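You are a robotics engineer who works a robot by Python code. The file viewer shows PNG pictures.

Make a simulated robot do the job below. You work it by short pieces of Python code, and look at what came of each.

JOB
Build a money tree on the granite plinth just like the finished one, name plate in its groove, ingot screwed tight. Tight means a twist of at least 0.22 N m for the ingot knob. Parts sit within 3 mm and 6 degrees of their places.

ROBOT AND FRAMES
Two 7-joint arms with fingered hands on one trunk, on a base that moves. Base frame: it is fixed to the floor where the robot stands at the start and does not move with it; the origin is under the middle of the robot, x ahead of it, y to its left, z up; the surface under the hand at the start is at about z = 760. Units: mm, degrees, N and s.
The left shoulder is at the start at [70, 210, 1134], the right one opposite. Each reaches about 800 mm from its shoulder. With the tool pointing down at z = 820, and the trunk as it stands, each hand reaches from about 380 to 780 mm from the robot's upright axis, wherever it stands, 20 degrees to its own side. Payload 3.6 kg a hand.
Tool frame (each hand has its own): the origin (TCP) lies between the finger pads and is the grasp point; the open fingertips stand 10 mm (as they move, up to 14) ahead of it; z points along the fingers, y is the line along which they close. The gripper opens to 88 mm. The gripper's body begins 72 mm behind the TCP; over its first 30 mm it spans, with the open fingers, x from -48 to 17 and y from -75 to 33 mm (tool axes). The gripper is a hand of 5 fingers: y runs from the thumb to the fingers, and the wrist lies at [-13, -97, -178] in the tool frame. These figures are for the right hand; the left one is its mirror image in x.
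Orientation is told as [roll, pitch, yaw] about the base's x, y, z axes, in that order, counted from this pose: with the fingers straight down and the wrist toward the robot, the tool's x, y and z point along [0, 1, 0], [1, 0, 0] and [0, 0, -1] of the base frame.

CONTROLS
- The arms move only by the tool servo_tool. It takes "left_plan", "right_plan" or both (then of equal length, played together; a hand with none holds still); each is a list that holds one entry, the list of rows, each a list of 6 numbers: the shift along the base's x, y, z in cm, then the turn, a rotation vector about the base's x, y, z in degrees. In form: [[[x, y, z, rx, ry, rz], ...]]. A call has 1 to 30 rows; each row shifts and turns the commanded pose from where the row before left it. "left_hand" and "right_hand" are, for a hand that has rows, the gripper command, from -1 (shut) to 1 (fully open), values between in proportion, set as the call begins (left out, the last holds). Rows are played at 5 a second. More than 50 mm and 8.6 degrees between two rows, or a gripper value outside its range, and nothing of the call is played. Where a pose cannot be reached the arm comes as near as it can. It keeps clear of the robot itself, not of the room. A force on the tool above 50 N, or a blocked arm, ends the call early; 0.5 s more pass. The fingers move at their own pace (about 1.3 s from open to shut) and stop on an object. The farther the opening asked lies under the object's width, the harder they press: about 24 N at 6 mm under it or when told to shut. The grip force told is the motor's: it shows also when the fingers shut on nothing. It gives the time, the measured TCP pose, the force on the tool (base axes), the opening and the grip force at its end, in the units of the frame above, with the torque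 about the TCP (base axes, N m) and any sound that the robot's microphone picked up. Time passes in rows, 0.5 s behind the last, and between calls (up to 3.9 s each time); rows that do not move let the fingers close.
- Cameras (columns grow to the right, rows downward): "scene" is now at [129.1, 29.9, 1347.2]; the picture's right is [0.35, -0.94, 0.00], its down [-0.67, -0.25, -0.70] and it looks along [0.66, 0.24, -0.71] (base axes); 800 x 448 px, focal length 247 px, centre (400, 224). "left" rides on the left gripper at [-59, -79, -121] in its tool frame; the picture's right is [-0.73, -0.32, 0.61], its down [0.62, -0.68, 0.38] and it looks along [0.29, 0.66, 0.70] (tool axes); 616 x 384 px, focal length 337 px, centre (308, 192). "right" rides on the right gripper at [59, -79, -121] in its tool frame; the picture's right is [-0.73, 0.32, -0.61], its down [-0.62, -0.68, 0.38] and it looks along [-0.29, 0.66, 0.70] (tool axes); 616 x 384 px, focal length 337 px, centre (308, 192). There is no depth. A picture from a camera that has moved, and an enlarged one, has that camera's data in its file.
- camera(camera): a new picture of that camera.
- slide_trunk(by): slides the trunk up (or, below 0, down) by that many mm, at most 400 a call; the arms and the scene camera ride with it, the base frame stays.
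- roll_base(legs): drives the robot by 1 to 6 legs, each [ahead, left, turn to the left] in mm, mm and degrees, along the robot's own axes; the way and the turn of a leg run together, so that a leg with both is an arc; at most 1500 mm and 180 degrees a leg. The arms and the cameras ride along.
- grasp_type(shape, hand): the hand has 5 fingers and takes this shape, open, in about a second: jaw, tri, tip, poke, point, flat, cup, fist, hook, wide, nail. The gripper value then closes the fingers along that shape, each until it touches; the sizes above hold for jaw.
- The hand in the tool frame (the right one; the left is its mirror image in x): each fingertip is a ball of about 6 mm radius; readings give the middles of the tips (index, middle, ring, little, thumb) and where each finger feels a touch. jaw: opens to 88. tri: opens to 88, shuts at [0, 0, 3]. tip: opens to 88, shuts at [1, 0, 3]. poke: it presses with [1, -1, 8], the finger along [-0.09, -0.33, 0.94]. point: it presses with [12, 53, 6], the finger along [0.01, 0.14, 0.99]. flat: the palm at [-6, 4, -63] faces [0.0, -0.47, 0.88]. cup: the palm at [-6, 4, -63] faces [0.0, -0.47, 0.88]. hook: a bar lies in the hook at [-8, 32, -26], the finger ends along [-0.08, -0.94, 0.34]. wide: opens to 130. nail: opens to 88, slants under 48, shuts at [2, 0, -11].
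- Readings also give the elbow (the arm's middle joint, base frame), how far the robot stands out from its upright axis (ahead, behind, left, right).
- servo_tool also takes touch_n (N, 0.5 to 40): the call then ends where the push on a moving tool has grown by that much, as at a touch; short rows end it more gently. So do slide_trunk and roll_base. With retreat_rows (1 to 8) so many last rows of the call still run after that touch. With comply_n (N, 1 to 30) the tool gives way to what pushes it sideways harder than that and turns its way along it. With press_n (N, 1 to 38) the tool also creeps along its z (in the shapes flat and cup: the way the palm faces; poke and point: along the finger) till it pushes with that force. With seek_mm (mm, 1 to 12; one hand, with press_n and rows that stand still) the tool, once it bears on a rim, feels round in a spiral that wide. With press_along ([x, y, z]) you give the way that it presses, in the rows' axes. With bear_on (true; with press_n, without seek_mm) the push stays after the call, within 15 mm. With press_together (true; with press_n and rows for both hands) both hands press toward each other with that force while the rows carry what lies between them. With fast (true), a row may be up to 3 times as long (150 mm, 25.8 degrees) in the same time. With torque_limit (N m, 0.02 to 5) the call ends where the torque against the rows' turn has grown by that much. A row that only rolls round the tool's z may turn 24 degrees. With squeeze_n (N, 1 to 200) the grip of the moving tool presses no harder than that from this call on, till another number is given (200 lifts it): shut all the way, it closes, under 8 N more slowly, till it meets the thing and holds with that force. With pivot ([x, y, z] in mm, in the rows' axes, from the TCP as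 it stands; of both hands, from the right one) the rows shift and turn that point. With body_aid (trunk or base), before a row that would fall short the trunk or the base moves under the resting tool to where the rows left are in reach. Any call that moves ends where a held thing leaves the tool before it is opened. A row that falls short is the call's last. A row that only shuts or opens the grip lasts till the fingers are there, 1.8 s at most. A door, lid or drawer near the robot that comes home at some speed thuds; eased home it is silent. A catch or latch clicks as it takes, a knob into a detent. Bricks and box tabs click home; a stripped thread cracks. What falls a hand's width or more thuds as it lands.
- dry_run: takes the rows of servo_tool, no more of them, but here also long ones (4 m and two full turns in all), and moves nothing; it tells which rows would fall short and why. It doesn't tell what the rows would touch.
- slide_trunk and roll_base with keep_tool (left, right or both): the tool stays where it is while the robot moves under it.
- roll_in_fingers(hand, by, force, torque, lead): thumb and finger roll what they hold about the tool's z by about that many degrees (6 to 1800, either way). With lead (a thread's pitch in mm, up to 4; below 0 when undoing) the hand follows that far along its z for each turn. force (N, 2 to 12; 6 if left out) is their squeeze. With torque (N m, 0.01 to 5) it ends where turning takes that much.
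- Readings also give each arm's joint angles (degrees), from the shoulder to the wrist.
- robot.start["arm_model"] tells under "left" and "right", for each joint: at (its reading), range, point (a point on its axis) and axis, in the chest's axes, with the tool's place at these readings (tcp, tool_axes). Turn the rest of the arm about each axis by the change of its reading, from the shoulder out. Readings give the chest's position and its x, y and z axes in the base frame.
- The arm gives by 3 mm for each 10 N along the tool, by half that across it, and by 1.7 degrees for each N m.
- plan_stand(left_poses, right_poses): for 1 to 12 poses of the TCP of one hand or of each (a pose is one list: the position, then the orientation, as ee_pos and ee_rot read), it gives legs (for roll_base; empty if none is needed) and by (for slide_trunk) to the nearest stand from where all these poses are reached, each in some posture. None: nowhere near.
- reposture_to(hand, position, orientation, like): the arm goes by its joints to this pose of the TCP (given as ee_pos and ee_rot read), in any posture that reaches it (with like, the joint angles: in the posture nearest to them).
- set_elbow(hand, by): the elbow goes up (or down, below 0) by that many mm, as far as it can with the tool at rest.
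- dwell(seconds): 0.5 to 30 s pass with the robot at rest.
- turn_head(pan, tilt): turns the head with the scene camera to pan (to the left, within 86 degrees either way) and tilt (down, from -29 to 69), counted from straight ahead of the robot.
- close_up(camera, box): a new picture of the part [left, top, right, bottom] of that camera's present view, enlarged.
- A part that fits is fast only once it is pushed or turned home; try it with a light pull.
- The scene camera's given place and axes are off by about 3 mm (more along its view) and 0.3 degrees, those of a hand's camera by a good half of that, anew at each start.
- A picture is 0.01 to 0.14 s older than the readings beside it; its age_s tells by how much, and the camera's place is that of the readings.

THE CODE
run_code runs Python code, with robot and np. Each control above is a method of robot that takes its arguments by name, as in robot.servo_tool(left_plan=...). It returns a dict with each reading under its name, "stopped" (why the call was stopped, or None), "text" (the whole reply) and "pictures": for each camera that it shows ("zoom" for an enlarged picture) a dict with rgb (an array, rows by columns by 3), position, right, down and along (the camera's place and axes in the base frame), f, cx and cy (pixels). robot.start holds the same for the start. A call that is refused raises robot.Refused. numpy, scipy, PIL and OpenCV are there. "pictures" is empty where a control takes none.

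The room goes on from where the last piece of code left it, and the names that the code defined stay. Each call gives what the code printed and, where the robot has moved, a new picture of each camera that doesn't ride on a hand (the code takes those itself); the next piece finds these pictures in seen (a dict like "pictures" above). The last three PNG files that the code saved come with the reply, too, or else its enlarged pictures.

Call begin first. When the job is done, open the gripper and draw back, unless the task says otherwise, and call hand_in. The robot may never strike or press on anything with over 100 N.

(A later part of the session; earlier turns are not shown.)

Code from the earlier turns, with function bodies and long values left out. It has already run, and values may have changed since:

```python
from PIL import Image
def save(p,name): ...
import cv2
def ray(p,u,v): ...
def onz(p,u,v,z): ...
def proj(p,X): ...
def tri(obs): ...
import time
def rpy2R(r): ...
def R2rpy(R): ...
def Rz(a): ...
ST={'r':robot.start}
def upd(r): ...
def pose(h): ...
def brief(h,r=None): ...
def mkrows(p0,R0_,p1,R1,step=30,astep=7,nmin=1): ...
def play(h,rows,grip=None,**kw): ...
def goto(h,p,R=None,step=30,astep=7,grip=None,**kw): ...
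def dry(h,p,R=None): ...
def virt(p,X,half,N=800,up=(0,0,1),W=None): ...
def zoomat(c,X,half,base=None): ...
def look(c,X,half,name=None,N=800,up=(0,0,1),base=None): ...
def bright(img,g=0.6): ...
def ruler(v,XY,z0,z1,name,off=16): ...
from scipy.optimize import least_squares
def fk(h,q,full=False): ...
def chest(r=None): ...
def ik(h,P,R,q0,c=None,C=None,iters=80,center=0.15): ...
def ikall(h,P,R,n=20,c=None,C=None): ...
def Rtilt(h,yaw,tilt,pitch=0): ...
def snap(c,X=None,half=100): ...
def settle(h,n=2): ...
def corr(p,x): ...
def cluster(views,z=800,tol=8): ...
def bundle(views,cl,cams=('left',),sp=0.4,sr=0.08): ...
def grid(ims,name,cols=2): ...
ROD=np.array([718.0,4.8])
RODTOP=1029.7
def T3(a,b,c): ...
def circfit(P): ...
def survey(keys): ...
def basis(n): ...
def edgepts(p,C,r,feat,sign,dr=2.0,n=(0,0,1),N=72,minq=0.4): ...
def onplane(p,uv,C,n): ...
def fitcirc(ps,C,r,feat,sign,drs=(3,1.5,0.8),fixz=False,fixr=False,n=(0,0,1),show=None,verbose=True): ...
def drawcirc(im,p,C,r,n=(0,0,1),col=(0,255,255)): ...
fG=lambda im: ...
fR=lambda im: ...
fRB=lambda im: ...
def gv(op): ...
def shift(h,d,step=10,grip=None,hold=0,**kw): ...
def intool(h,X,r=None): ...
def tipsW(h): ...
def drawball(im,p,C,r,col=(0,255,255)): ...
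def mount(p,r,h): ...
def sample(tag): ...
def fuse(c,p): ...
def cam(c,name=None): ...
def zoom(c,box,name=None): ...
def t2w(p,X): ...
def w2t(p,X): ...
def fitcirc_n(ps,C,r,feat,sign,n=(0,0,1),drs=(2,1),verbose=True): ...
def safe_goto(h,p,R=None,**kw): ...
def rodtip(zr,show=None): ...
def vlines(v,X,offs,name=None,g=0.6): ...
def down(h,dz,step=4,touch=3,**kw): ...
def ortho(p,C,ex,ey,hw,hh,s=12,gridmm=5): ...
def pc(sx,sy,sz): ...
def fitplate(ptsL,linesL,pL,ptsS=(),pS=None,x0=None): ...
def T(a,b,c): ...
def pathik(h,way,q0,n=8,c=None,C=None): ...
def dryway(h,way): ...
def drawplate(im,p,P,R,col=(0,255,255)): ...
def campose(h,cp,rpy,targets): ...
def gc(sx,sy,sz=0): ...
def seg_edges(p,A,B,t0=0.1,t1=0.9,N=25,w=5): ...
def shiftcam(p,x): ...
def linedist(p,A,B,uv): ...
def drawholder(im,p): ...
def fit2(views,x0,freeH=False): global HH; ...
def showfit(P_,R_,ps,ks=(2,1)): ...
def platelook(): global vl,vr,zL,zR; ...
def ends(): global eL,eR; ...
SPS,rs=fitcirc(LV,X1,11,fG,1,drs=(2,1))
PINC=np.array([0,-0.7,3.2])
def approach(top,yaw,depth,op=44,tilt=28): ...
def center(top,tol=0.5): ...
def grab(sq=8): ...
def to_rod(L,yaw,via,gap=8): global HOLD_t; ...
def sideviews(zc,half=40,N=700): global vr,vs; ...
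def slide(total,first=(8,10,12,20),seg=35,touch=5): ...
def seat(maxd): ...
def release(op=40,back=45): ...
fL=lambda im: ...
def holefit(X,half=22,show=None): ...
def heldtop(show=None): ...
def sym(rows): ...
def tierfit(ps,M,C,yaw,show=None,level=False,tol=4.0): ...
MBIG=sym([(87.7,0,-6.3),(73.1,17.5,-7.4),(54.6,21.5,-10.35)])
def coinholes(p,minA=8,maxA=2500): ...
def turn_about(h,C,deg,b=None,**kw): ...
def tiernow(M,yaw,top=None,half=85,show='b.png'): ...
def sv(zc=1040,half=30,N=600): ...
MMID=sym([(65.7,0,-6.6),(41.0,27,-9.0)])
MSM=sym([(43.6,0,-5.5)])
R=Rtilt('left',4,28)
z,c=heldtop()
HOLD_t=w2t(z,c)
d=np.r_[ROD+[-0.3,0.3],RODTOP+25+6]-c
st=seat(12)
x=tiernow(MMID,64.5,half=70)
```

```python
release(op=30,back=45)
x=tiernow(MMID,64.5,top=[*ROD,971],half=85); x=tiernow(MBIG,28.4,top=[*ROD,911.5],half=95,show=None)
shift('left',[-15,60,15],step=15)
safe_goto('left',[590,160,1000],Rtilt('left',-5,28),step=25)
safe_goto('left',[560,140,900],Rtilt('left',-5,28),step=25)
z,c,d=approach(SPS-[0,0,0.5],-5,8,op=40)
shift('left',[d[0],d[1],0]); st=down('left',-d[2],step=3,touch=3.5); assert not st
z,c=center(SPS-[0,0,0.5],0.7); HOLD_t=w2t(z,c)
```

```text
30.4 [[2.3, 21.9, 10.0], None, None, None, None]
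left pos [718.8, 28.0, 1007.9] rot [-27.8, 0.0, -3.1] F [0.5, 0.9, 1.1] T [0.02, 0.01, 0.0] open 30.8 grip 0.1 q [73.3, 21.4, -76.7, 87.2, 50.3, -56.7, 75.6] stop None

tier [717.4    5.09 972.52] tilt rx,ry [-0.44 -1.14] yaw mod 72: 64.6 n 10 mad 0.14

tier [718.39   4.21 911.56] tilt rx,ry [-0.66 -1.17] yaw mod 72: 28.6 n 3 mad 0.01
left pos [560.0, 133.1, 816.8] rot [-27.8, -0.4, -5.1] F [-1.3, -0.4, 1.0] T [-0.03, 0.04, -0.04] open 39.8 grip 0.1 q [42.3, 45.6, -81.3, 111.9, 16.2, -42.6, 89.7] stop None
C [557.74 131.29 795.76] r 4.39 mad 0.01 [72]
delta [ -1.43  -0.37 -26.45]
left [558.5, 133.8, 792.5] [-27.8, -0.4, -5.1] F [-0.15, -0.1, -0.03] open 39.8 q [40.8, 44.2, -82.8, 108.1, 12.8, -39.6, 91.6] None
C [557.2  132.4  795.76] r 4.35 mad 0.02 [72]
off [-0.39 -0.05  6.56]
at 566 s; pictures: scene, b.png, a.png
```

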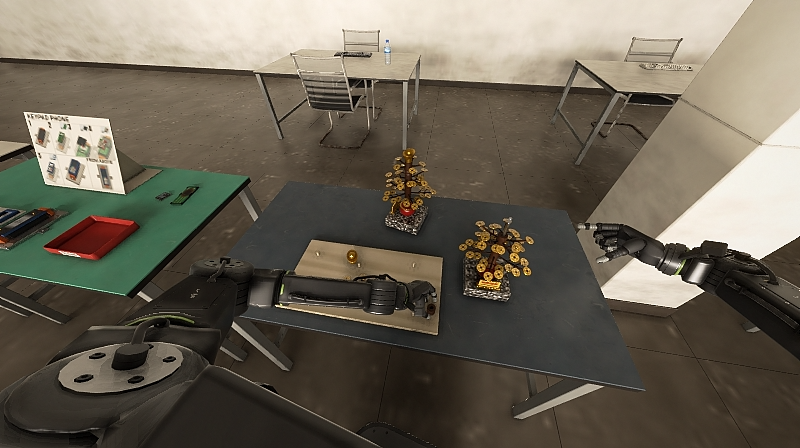

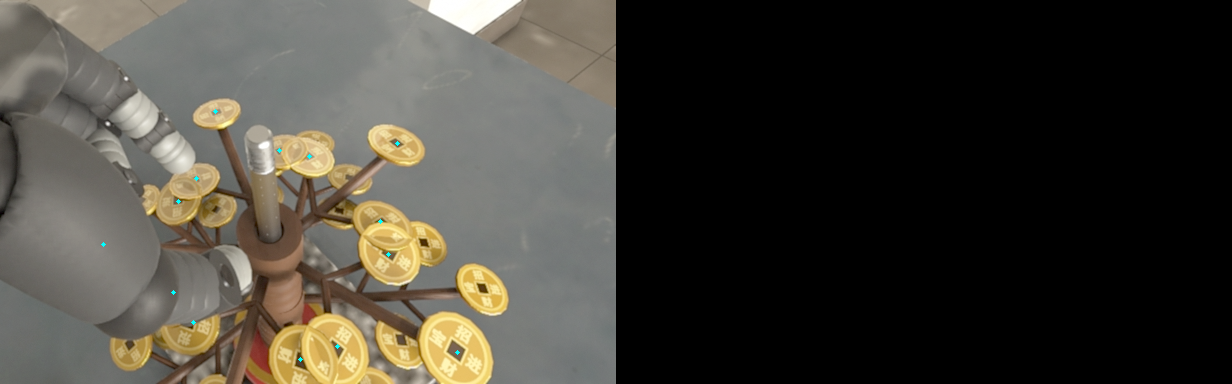

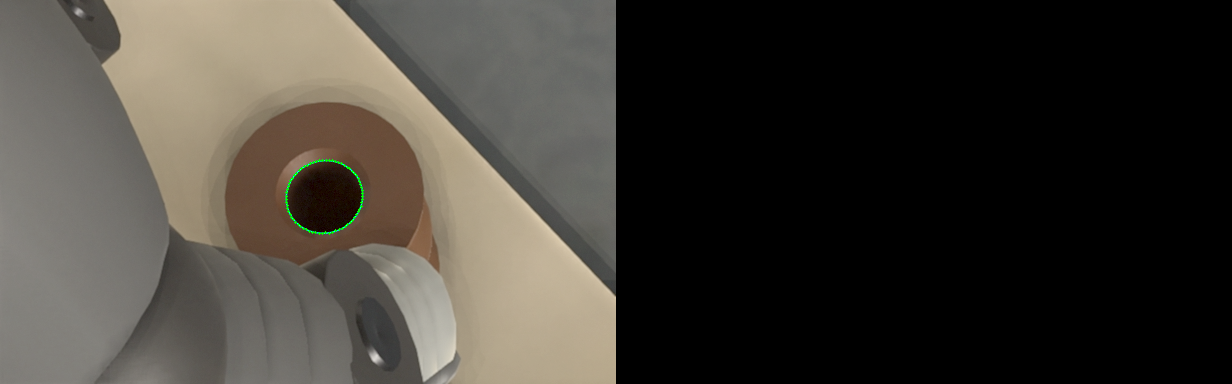

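```python
c2_,_=fitcirc([z],c,11.5,fG,1,drs=(2,1),fixr=True); print(c2_-t2w(z,PINC))
top=np.r_[SPS[:2],795.0]
down('left',2.5,step=1.5,touch=3)
z,c=center(top,0.7); HOLD_t=w2t(z,c)
grab(7)
r=shift('left',[0,0,22],step=2.5,hold=2); print(r['left_opening'],r.get('left_touch')); assert r['left_opening']>12
shift('left',[0,0,50],step=10)
def to_rod(L,yaw,via,gap=6):
    global HOLD_t
    R=Rtilt('left',yaw,28)
    for P,y_ in via: safe_goto('left',P,Rtilt('left',y_,28),step=20,astep=5)
    z,c=heldtop(); HOLD_t=w2t(z,c)
    safe_goto('left',np.r_[ROD+[-1,0],RODTOP+L+gap+9]-R@HOLD_t,R,step=16); settle('left'); brief('left'); print(ST['r'].get('left_touch'))
    z,c=heldtop(); HOLD_t=w2t(z,c); d=np.r_[ROD+[-0.7,0.3],RODTOP+L+gap]-c; print(d); assert np.linalg.norm(d)<15
    shift('left',d,step=3,hold=3)
to_rod(24,5,[([580,140,1000],0),([650,90,1075],5)])
sv(1040)
```

```text
C [558.28 132.22 794.86] r 11.50 mad 0.03 [60]
[ 0.69 -0.22  4.97]
left [557.4, 132.2, 789.1] [-27.8, -0.4, -5.1] F [-0.18, 0.07, 0.14] open 39.8 q [40.4, 43.9, -82.8, 107.6, 12.4, -39.3, 91.7] None
C [556.75 131.36 794.3 ] r 4.37 mad 0.02 [72]
off [0.42 0.54 8.6 ]
left pos [557.4, 132.2, 789.1] rot [-27.8, -0.4, -5.1] F [0.1, -0.6, 0.3] T [0.03, 0.01, 0.0] open 14.1 grip 7.0 q [40.4, 43.9, -82.8, 107.6, 12.4, -39.3, 91.7] stop None
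[0.15, -0.15, 0.13] [-1.3, 11.5, 4.0] [-1.7, -16.6, 2.2] [[-1.5, 9.1, 4.1], None, None, None, [0.6, -12.2, 2.1]]
14.1 [[-0.9, 9.4, 4.1], None, None, None, [-0.2, -12.2, 2.3]]
C [ 648.86   89.66 1081.97] r 4.38 mad 0.05 [72]
left pos [717.9, 7.9, 1061.9] rot [-27.8, -0.4, 4.8] F [-0.1, 0.0, -0.3] T [-0.03, 0.02, 0.01] open 14.3 grip 6.5 q [81.3, 17.5, -78.0, 88.4, 49.3, -65.8, 87.9] stop None
[[-0.7, 9.3, 4.3], None, None, None, [0.4, -11.9, 2.0]]
C [ 715.57    7.05 1067.16] r 4.39 mad 0.03 [72]
[ 1.73 -1.95 -8.16]
px/mm 10.0 [ 0.98 -0.18  0.  ] [-0.21 -0.98  0.  ]
at 583 s; pictures: scene, a.png
```

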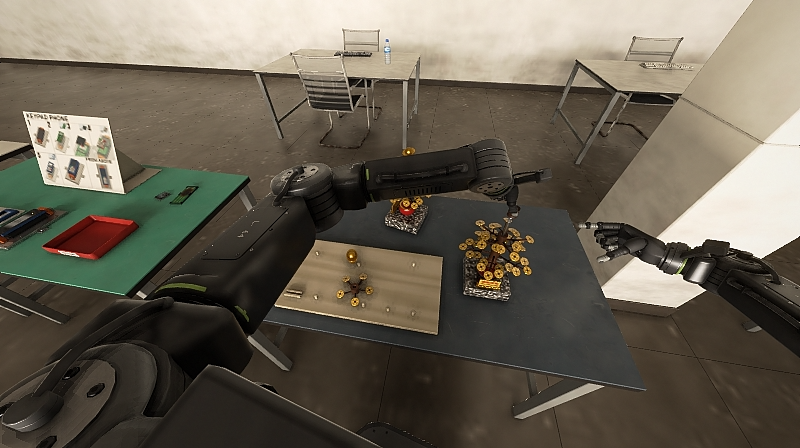

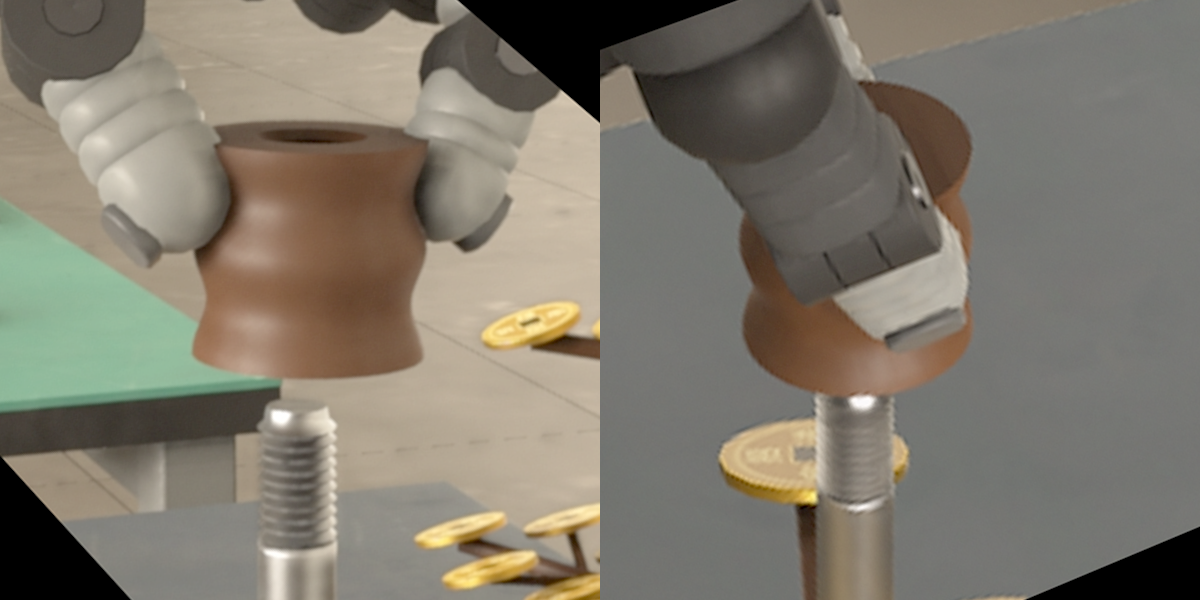

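```python
b=cam('left'); piv=t2w(b,HOLD_t)+[0,0,-23]-b['tp']
play('left',[[-0.05,0.017,-0.1,0,-0.45,0]]*2+[[0.]*6]*2,pivot=list(map(float,piv)))
sv(1040)
st=slide(54); assert not st
st=seat(12); look('right',[*ROD,980],40,'b.png',N=600);
```

```text
px/mm 10.0 [ 0.98 -0.18  0.  ] [-0.21 -0.98  0.  ]
left [717.6, 5.5, 1044.1] [-28.0, -0.8, 4.8] F [0.21, -0.01, -0.15] open 14.5 q [79.1, 17.3, -78.8, 88.3, 46.5, -64.2, 88.9] None
left [717.3, 5.2, 1033.9] [-28.0, -0.9, 4.8] F [0.72, 0.44, 1.14] open 14.5 q [78.1, 17.3, -79.1, 88.2, 45.3, -63.5, 89.3] None
left [717.3, 6.0, 1021.9] [-28.0, -0.8, 4.8] F [1.37, 1.0, 0.51] open 14.7 q [77.6, 17.4, -80.8, 88.0, 44.4, -61.9, 90.3] None
left [718.3, 6.2, 1002.0] [-28.0, -0.8, 4.8] F [0.52, 0.86, 0.27] open 14.7 q [75.5, 17.3, -81.4, 87.2, 42.4, -60.3, 90.7] None
left [718.7, 5.9, 998.3] [-28.0, -0.8, 4.8] F [1.23, 0.59, 0.56] open 14.7 q [75.1, 17.3, -81.5, 87.0, 41.9, -60.0, 90.8] None
STOPPED: stopped in row 10 (left hand): the force on the tool changed by as much as was asked; the commanded pose now lies on the row's line, as far along as the tool got
left [718.2, 5.9, 989.5] [-28.0, -0.8, 4.8] F [1.2, 0.7, 1.4] open 14.9 q [74.0, 17.1, -81.6, 86.5, 40.9, -59.3, 90.9] stopped in row 10 (left hand): the force on the tool changed by as much as was asked; the commanded pose now lies on the row's line, as far along as the tool got
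seat [718.2, 5.9, 989.5] [0.19, 1.24, 1.48]
at 596 s; pictures: scene, a.png, b.png
```

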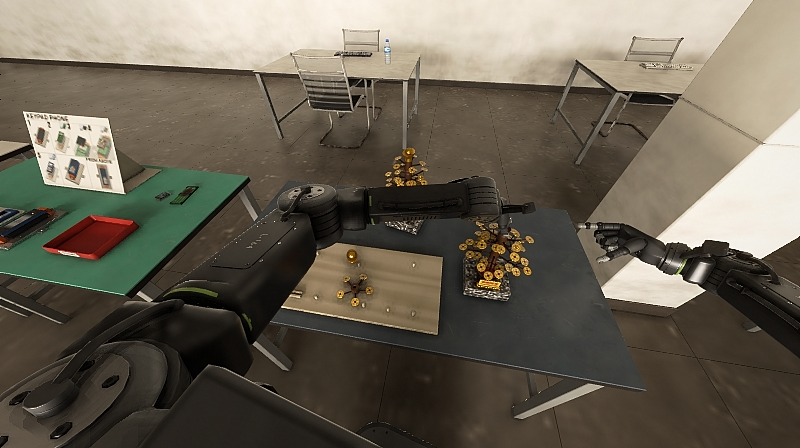

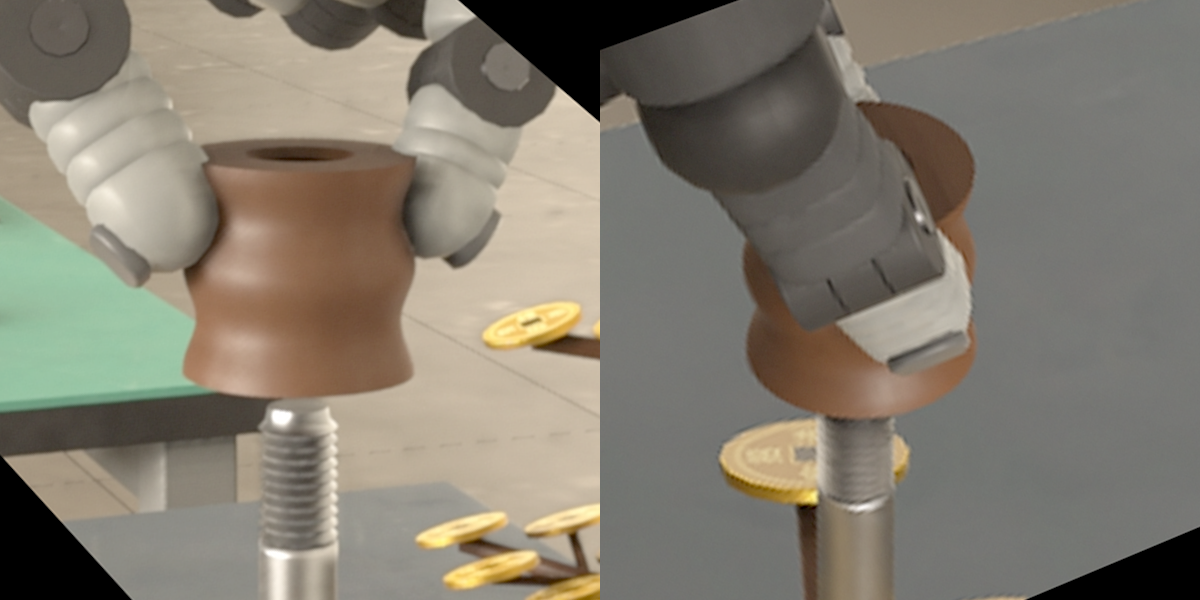

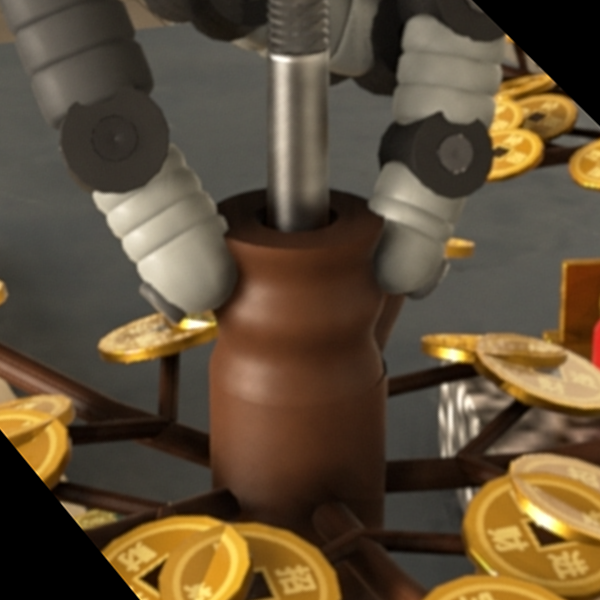

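```python
release(op=34,back=45)
shift('left',[-15,70,10],step=15)
SMt=np.array([543.2,355.0,795.5])
safe_goto('left',[600,260,980],Rtilt('left',-10,28),step=25)
safe_goto('left',SMt+[0,0,90],Rtilt('left',-25.6,28),step=25)
z,c,d=approach(SMt,-25.6,6.5,op=32)
shift('left',[d[0],d[1],0]); st=down('left',-d[2],step=2,touch=3); assert not st
z,c=center(SMt,0.6); HOLD_t=w2t(z,c); c2_,_=fitcirc([z],c,12,fG,1,drs=(2,1),fixr=True)
x0=tiernow(MSM,64.4,top=c,half=58)
```

```text
33.7 None
left pos [715.4, 26.5, 1028.0] rot [-28.0, -0.8, 4.8] F [0.1, -0.3, -0.5] T [0.01, -0.03, -0.01] open 33.7 grip 0.2 q [76.8, 21.0, -78.9, 91.2, 45.2, -62.7, 88.7] stop None
left pos [544.0, 356.0, 814.7] rot [-27.9, -0.1, -25.5] F [-0.1, -0.6, -0.7] T [-0.03, 0.0, 0.01] open 32.4 grip 0.0 q [45.7, 72.1, -82.4, 95.9, 124.2, -25.4, -30.2] stop None
C [541.79 355.   794.8 ] r 4.47 mad 0.03 [72]
delta [ -0.39  -0.3  -23.42]
left [543.6, 355.4, 790.1] [-28.0, 0.0, -25.5] F [0.09, 0.01, -0.06] open 32.4 q [41.9, 69.2, -80.6, 91.8, 127.0, -24.9, -35.2] None
C [542.18 354.95 794.8 ] r 4.45 mad 0.02 [72]
off [-0.5  -0.12  7.87]
C [542.7  354.66 794.87] r 12.00 mad 0.02 [28]

tier [542.27 354.91 795.33] tilt rx,ry [ 0.33 -0.19] yaw mod 72: 64.6 n 3 mad 0.01
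at 613 s; pictures: scene, a.png, b.png
```

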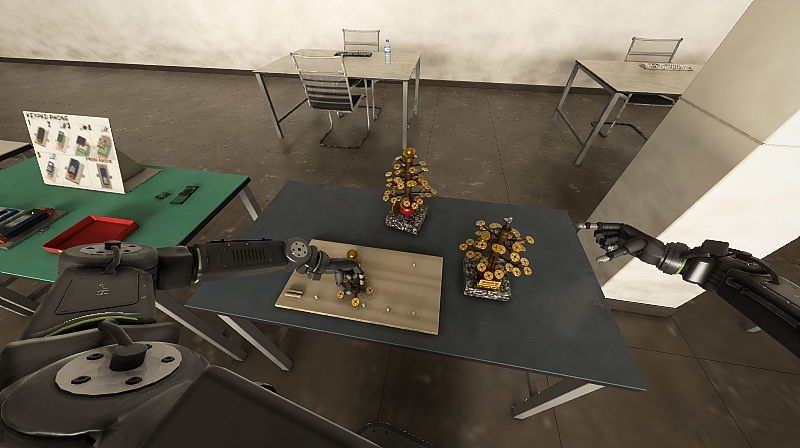

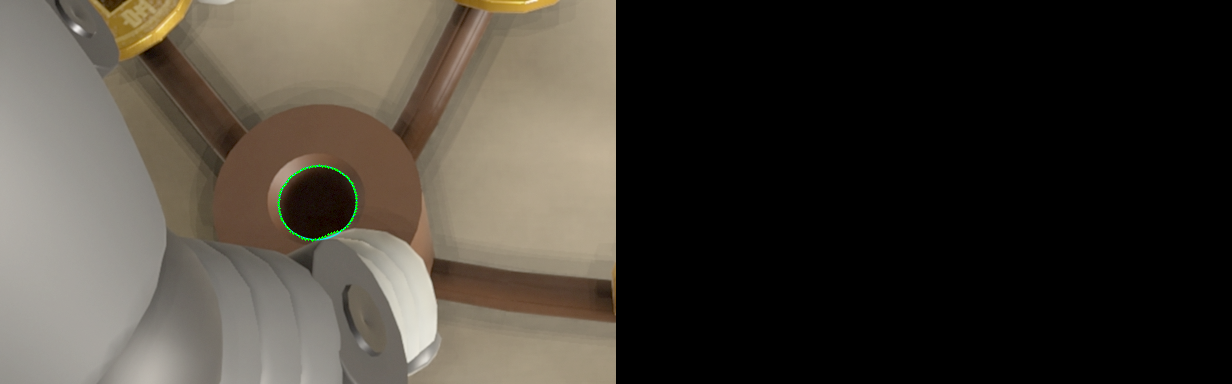

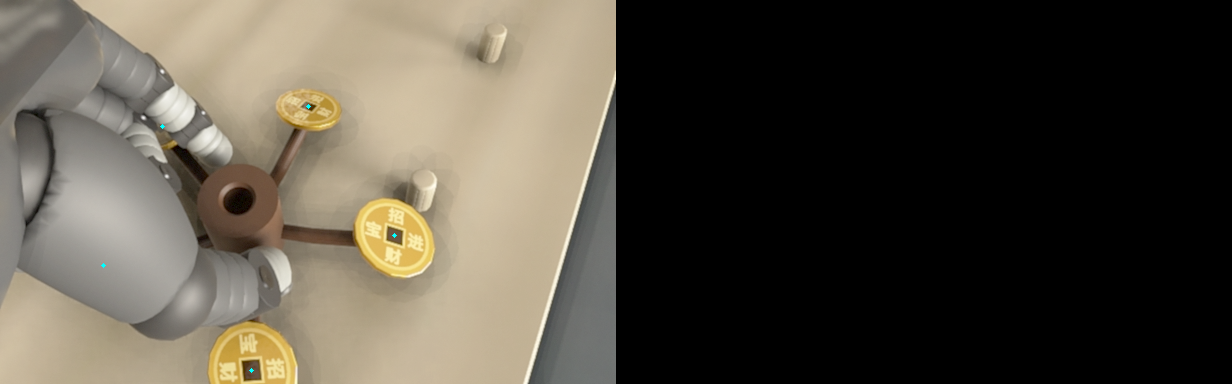

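```python
grab(6)
r=shift('left',[0,0,22],step=2.5,hold=3); print(r['left_opening'],r['left_mean force'],r.get('left_touch')); assert r['left_opening']>12
x=tiernow(MSM,64.6,half=58)
shift('left',[0,0,45],step=10)
yw=-25.6+((28.4-x[5])%72); print(yw); assert -5<yw<25
to_rod(24,yw,[([590,250,980],-8),([650,120,1075],yw)])
x=tiernow(MSM,28.4,half=58)
sv(1040)
```

```text
left pos [543.6, 355.5, 790.1] rot [-28.0, 0.0, -25.5] F [1.1, 1.3, 0.0] T [-0.03, 0.0, 0.03] open 16.7 grip 5.4 q [41.9, 69.2, -80.6, 91.8, 127.0, -24.9, -35.2] stop None
[0.1, 0.05, 0.15] [0.1, 13.6, 3.1] [-0.2, -16.5, 3.3] [[-1.0, 10.8, 4.0], None, None, None, [-0.9, -12.1, 1.6]]
16.7 [0.01, 0.25, -0.47] [[-0.9, 10.7, 3.7], None, None, None, [-0.1, -11.7, 1.9]]

tier [542.66 355.43 816.99] tilt rx,ry [-0.09 -0.51] yaw mod 72: 60.7 n 3 mad 0.02
14.115023658878016
C [ 650.61  119.38 1080.98] r 4.44 mad 0.03 [72]
left pos [719.7, 6.8, 1061.7] rot [-28.0, 0.2, 14.0] F [-0.3, 0.5, -0.2] T [0.0, -0.02, 0.0] open 17.5 grip 6.1 q [85.9, 15.9, -85.3, 88.4, 47.7, -68.2, 102.2] stop None
[[-0.6, 10.2, 4.4], None, None, None, [-0.2, -11.8, 1.6]]
C [ 720.61    5.78 1067.42] r 4.43 mad 0.05 [72]
[-3.31 -0.68 -8.42]

tier [ 717.63    4.87 1061.17] tilt rx,ry [-0.37  2.  ] yaw mod 72: 26.2 n 3 mad 0.01
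px/mm 10.0 [ 0.98 -0.18  0.  ] [-0.21 -0.98  0.  ]
at 630 s; pictures: scene, b.png, a.png
```

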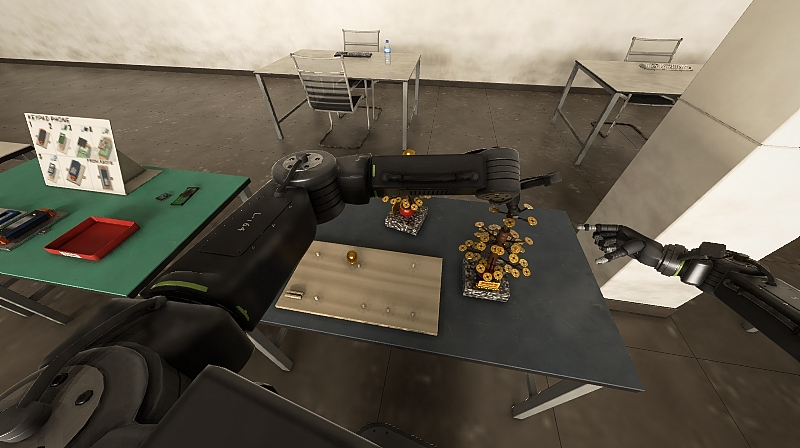

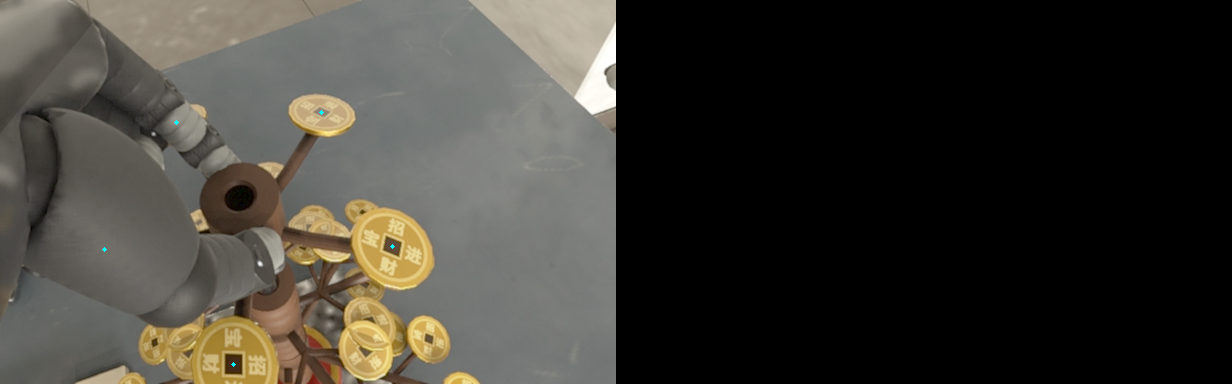

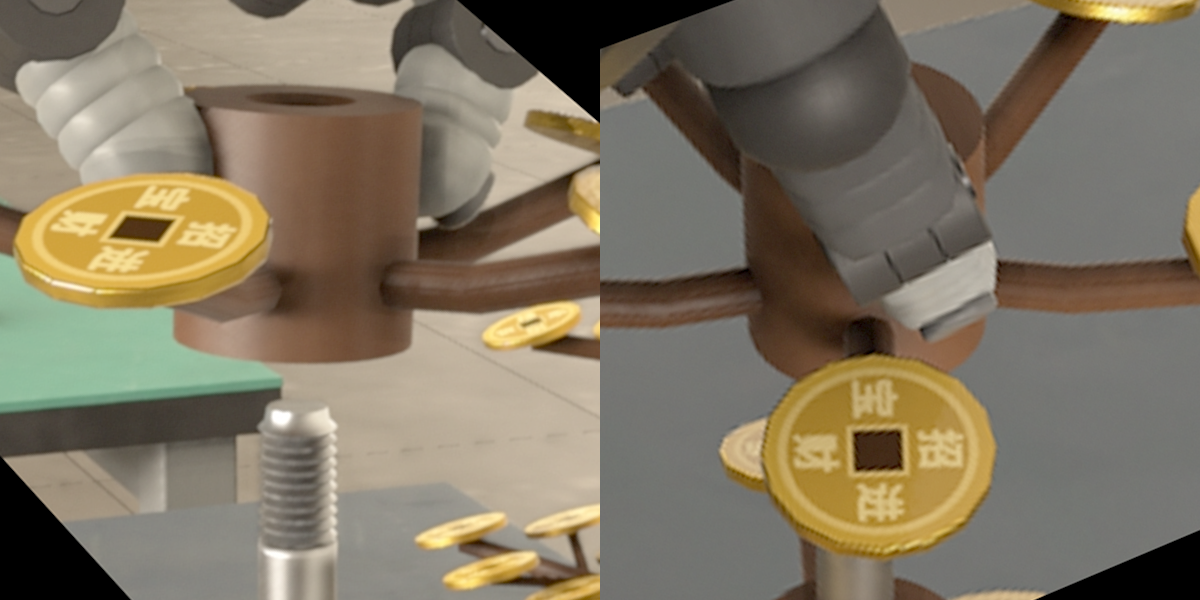

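```python
b=cam('left'); piv=t2w(b,HOLD_t)+[0,0,-24]-b['tp']
play('left',[[0.035,0.055,-0.15,-0.15,-1.0,1.0]]*2+[[0.]*6]*2,pivot=list(map(float,piv)))
sv(1040)
```

```text
px/mm 10.0 [ 0.98 -0.18  0.  ] [-0.21 -0.98  0.  ]
at 630 s; pictures: scene, a.png
```

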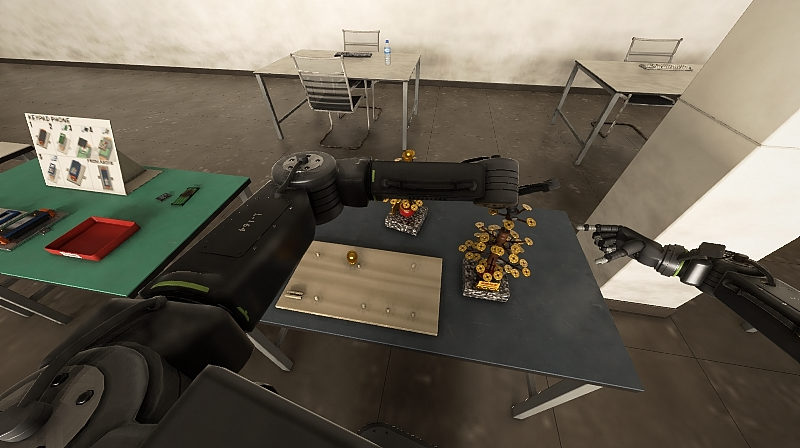

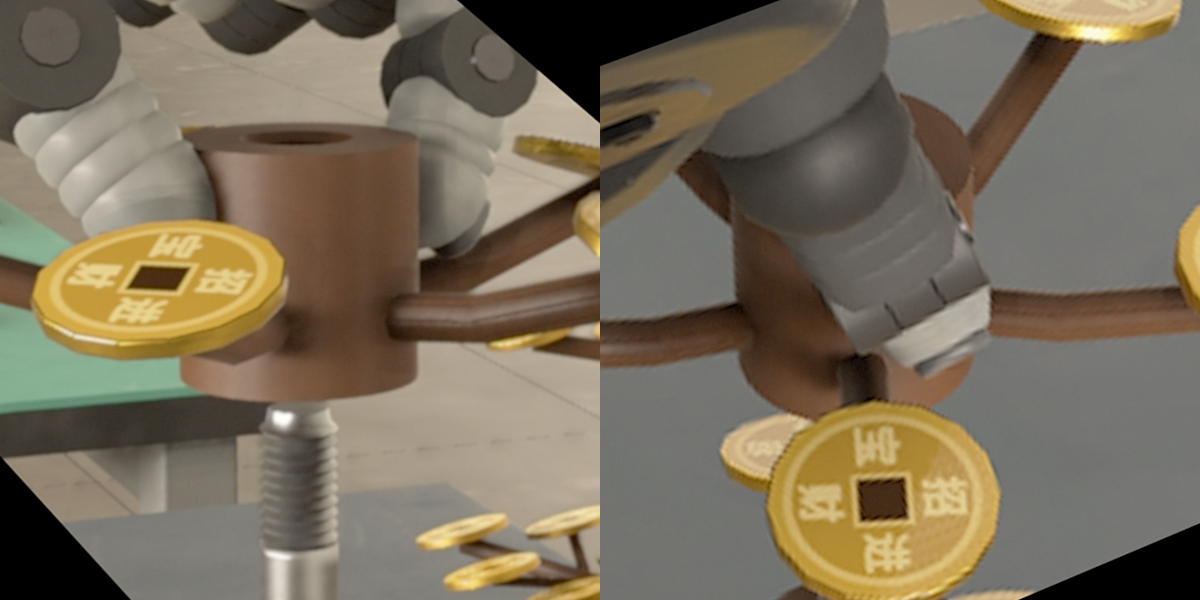

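```python
st=slide(30); assert not st
x=tiernow(MSM,28,half=58)
turn_about('left',x[:3],(28.6-x[5]+36)%72-36)
st=seat(12)
x=tiernow(MSM,28.4,half=58); sv(1010,36)
```

```text
left [716.0, 6.5, 1044.4] [-29.0, -1.8, 16.0] F [-0.25, -0.19, -0.03] open 18.0 q [84.2, 16.1, -87.6, 90.7, 41.7, -68.0, 108.3] None
left [716.6, 7.7, 1034.2] [-29.0, -1.8, 16.0] F [0.35, 0.23, -0.36] open 18.1 q [83.1, 16.1, -88.0, 90.7, 40.4, -67.5, 108.8] None
left [716.1, 8.1, 1023.0] [-29.0, -1.8, 16.0] F [0.46, -0.13, -0.19] open 18.3 q [81.8, 16.0, -88.5, 90.3, 39.0, -66.8, 109.3] None

tier [ 716.74    5.62 1027.51] tilt rx,ry [-0.08 -1.24] yaw mod 72: 26.4 n 3 mad 0.01
left [715.1, 7.6, 1011.2] [-29.0, -1.9, 18.1] F [1.83, -0.32, 2.8] open 18.5 q [80.5, 15.3, -88.8, 89.8, 36.9, -67.9, 111.6] None
seat [715.1, 7.8, 1011.2] [1.4, -0.23, 2.45]

tier [ 716.3     5.63 1016.7 ] tilt rx,ry [-0.22 -0.29] yaw mod 72: 29.8 n 3 mad 0.02
px/mm 8.333333333333334 [ 0.98 -0.18  0.  ] [-0.21 -0.98  0.  ]
at 641 s; pictures: scene, b.png, a.png
```

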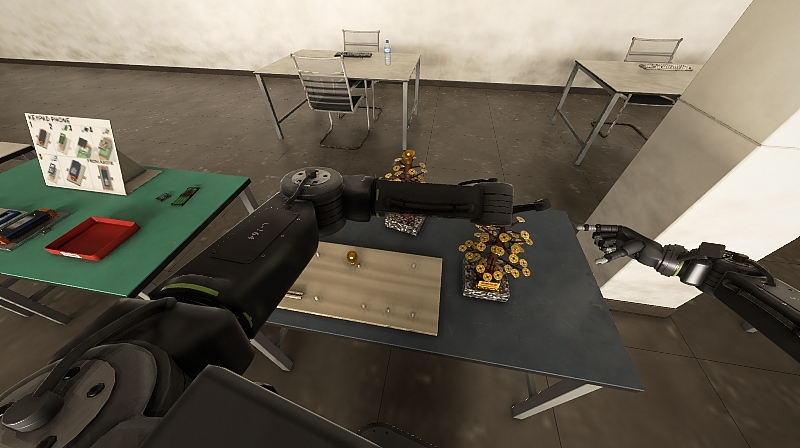

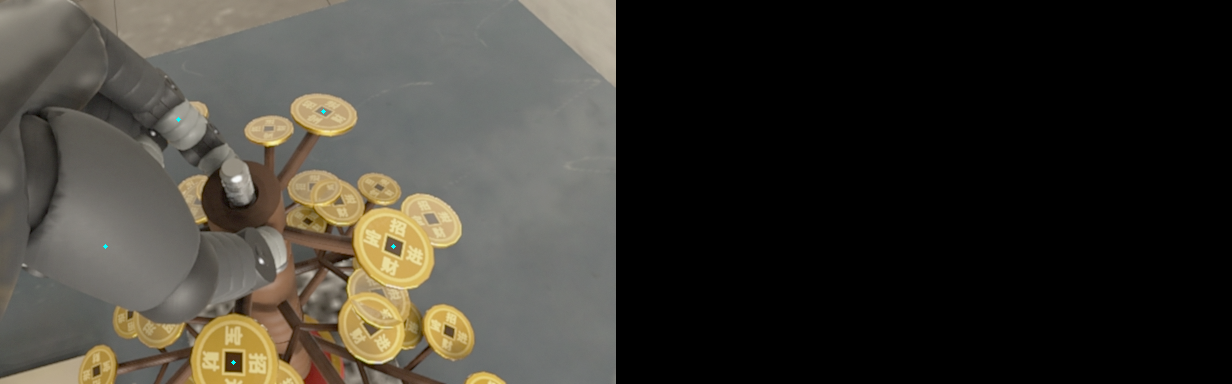

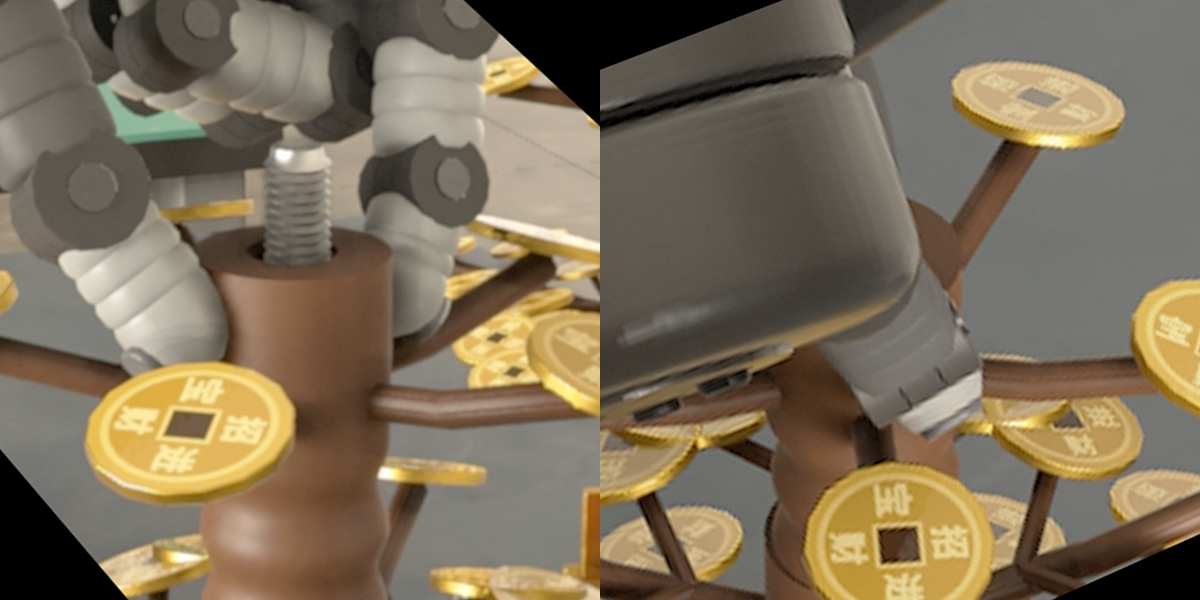

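```python
release(op=30,back=45)
x=tiernow(MSM,28.4,top=[*ROD,1017],half=70); x=tiernow(MMID,64.5,top=[*ROD,972],half=85,show=None)
shift('left',[-20,70,15],step=15)
safe_goto('left',[620,260,1000],Rtilt('left',0,20),step=25)
IG=np.array([636.7,412.8,795.]); IW=[]
for P,yaw,tilt,pitch in [([610,440,880],10,10,0),([590,470,840],0,5,-25),([640,480,850],-45,10,-20)]:
    safe_goto('left',P,Rtilt('left',yaw,tilt,pitch),step=20,grip=gv(70)); settle('left'); brief('left')
    IW.append(look('left',IG,36,N=600))
grid([bright(g['rgb'],0.8) for g in IW],'a.png')
```

```text
27.3 None
left pos [707.4, 27.7, 1049.9] rot [-28.8, -1.8, 18.0] F [0.2, -0.2, 0.6] T [0.02, 0.04, -0.01] open 30.1 grip 0.1 q [85.3, 19.5, -87.2, 95.6, 42.2, -71.2, 110.4] stop None

tier [ 716.95    6.24 1016.81] tilt rx,ry [-0.04 -0.11] yaw mod 72: 30.6 n 4 mad 0.01

tier [716.75   5.77 972.66] tilt rx,ry [ 1.25 -0.52] yaw mod 72: 65.3 n 7 mad 0.15
left pos [611.0, 440.4, 875.6] rot [-10.2, 0.3, 9.9] F [-0.9, 0.4, -0.2] T [0.01, 0.0, -0.01] open 71.0 grip 0.1 q [66.3, 77.2, -93.7, 106.2, 46.0, -35.5, 65.7] stop None
left pos [588.7, 468.4, 841.5] rot [-5.1, -25.1, -0.3] F [0.1, -0.4, 0.0] T [0.04, -0.02, 0.02] open 71.1 grip 0.1 q [35.3, 81.3, -80.7, 105.2, -44.4, -25.7, 131.6] stop None
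left pos [639.6, 483.1, 851.2] rot [-9.7, -20.1, -44.9] F [0.2, -0.1, 0.1] T [-0.01, -0.02, -0.01] open 71.1 grip 0.2 q [28.4, 54.0, -28.8, 55.8, -58.3, 63.8, 101.0] stop None
at 658 s; pictures: scene, b.png, a.png
```

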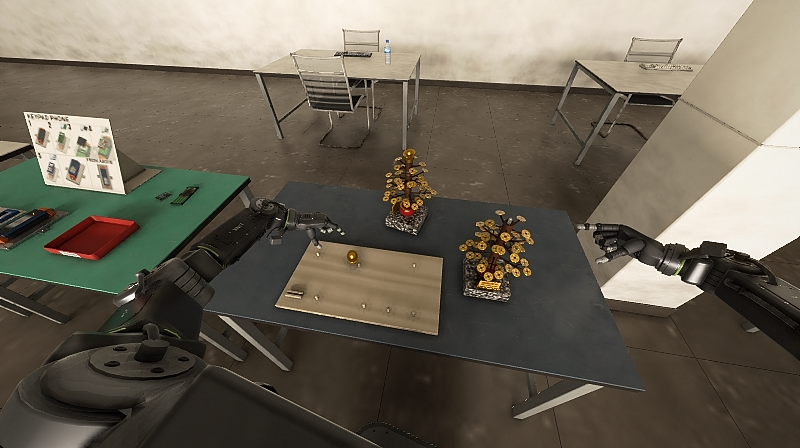

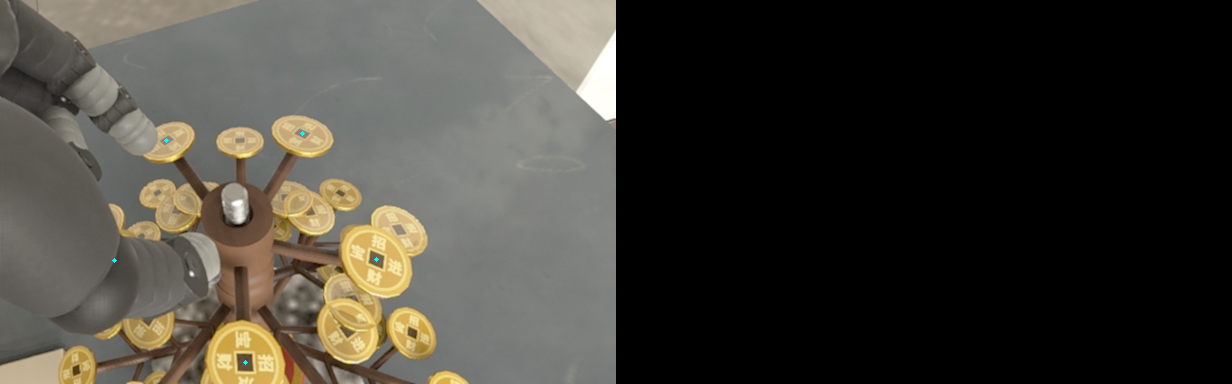

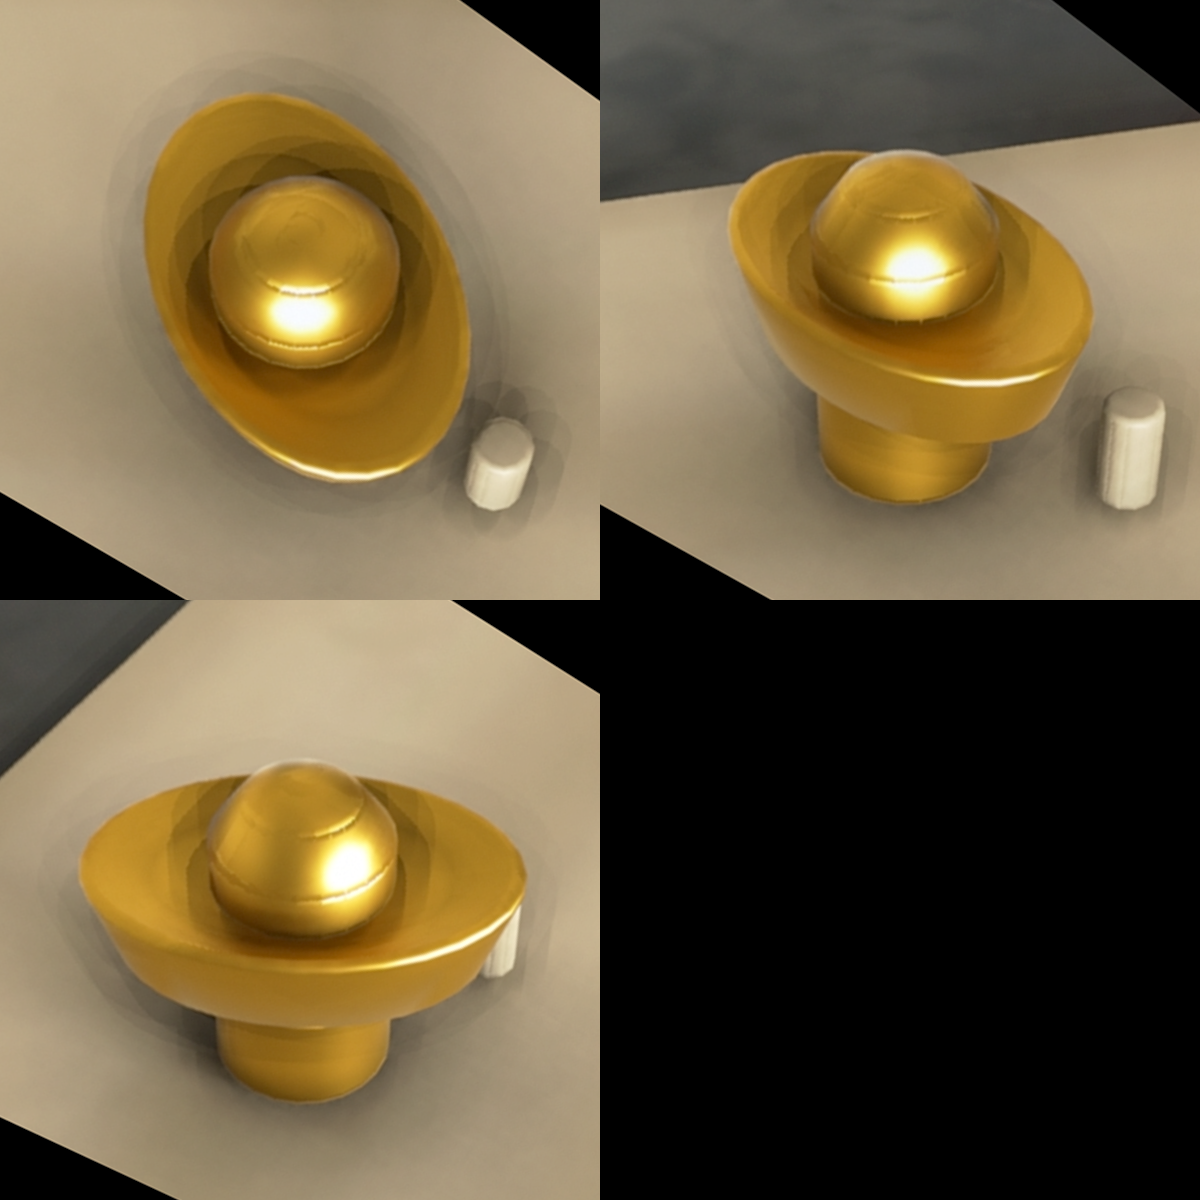

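```python
EP=[[(145,220),(255,93),(470,330),(350,481),(185,375),(410,180)],[(128,215),(220,151),(493,315),(380,386),(440,220)],[(80,268),(527,278),(200,179),(420,185),(300,372)]]
def ellres(x,p,uv):
    P=onplane(p,np.array(uv,float),[0,0,x[2]],np.array([0,0,1.]))-x[:3]; Q=P@Rz(x[5]); 
    k=np.hypot(Q[:,0]/x[3],Q[:,1]/x[4]); g=np.hypot(Q[:,0]/x[3]**2,Q[:,1]/x[4]**2)/k; return (k-1)/g
o=least_squares(lambda x:np.concatenate([ellres(x,p,e) for p,e in zip(IW,EP)]),[637,413,803,27,16,40]); IE=o.x; print(IE,np.abs(o.fun).max())
for zb in (770,771,772): print(zb,np.linalg.norm(onz(IW[1],305,504,zb)[:2]-IE[:2]),np.linalg.norm(onz(IW[2],303,503,zb)[:2]-IE[:2]))
print('stem dia',(991-818)/600*72,(389-218)/600*72)
t0=time.time()
for cz in (1300,1390):
  for cx,cy in ((112,80),(160,40),(200,0)):
    q=np.array([100,20,-100,80,60,-60,100.]); row=[]
    q=ik('left',[718,5,1058],Rtilt('left',-20,0),q,np.array([cx,cy,cz]),np.eye(3))[0]; qs=q.copy()
    for seq in (range(-20,91,15),range(-35,-186,-15)):
        q=qs.copy()
        for yw in seq:
            q,e,m,pts=ik('left',[718,5,1058],Rtilt('left',yw,0),q,np.array([cx,cy,cz]),np.eye(3),iters=30); row.append((yw,round(m) if e<1 else -1))
    print(cz,cx,cy,sorted(row))
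print(time.time()-t0)
```

```text
[636.79 412.41 800.94  26.36  17.79  35.07] 0.7564206281457257
770 9.146380385176174 10.69016480260304
771 10.193074267947368 11.56093755184673
772 11.239849593340548 12.431735800190756
stem dia 20.759999999999998 20.52
1300 112 80 [(-185, -1), (-170, -1), (-155, -1), (-140, -1), (-125, -1), (-110, -1), (-95, 9), (-80, 20), (-65, 27), (-50, 30), (-35, 28), (-20, 22), (-5, 15), (10, 10), (25, 5), (40, -1), (55, -1), (70, -1), (85, -1)]
1300 160 40 [(-185, -1), (-170, -1), (-155, -1), (-140, -1), (-125, -1), (-110, 7), (-95, 16), (-80, 24), (-65, 30), (-50, 31), (-35, 27), (-20, 20), (-5, 13), (10, 9), (25, 7), (40, 3), (55, -1), (70, -1), (85, -1)]
1300 200 0 [(-185, -1), (-170, -1), (-155, -1), (-140, -1), (-125, 4), (-110, 11), (-95, 19), (-80, 27), (-65, 32), (-50, 32), (-35, 26), (-20, 18), (-5, 12), (10, 9), (25, 7), (40, 5), (55, 3), (70, 0), (85, -1)]
1390 112 80 [(-185, -1), (-170, -1), (-155, -1), (-140, -1), (-125, -1), (-110, -1), (-95, -1), (-80, 21), (-65, 27), (-50, 30), (-35, 30), (-20, 25), (-5, 17), (10, 10), (25, 5), (40, 0), (55, -1), (70, -1), (85, -1)]
1390 160 40 [(-185, -1), (-170, -1), (-155, -1), (-140, -1), (-125, -1), (-110, 9), (-95, 19), (-80, 28), (-65, 35), (-50, 36), (-35, 30), (-20, 21), (-5, 13), (10, 7), (25, 4), (40, 2), (55, -1), (70, -1), (85, -1)]
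1390 200 0 [(-185, -1), (-170, -1), (-155, -1), (-140, -1), (-125, 6), (-110, 14), (-95, 23), (-80, 31), (-65, 37), (-50, 36), (-35, 29), (-20, 19), (-5, 10), (10, 5), (25, 4), (40, 3), (55, 1), (70, 0), (85, -1)]
5.128871202468872
at 658 s; pictures: none, as the robot has not moved
```

```python
Ri=Rtilt('left',IE[5]-90,0)
safe_goto('left',[635,420,880],Ri,step=20); brief('left')
r=upd(robot.grasp_type(shape='tri',hand='left'))
r=play('left',[[0.]*6]*4,grip=gv(52)); print(r['left_fingertips'],r['left_opening'])
print(dry('left',[637,412,798],Ri)['text'])
safe_goto('left',[IE[0],IE[1],828],Ri,step=12); settle('left'); brief('left')
z=zoomat('left',[IE[0],IE[1],800],36)
def drawell(im,p,x,col=(0,255,255)):
    th=np.linspace(0,2*np.pi,73); P=x[:3]+np.c_[x[3]*np.cos(th),x[4]*np.sin(th),0*th]@Rz(x[5]).T
    cv2.polylines(im,[np.round((proj(p,P)-.5)*16).astype(np.int32)],False,col,1,cv2.LINE_AA,4)
im=bright(z['rgb'],0.8).copy(); drawell(im,z,IE); Image.fromarray(im).save('a.png')
```

```text
left pos [635.7, 419.0, 878.9] rot [0.2, 0.1, -54.9] F [0.2, -0.2, -0.1] T [0.0, 0.0, 0.03] open 71.1 grip 0.2 q [37.4, 60.4, -44.1, 83.1, -85.1, 58.2, 129.6] stop None
[[-6.6, 31.6, 3.6], [7.2, 31.9, 3.5], [21.6, -6.7, -47.1], [29.7, -6.9, -52.2], [-0.2, -31.8, 2.6]] 52.3
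every row is in reach
left fingertips at the last pose, as now bent (base frame): [[649.0, 380.0, 794.0], [661.0, 388.0, 795.0], [651.0, 428.0, 845.0], [657.0, 434.0, 850.0], [618.0, 437.0, 795.0]]
left pos [636.5, 411.0, 827.5] rot [0.0, 0.1, -54.9] F [0.1, -0.2, 0.4] T [-0.03, 0.01, -0.01] open 52.3 grip 0.1 q [34.8, 55.7, -45.5, 77.1, -85.9, 54.3, 124.7] stop None
at 664 s; pictures: scene, a.png
```

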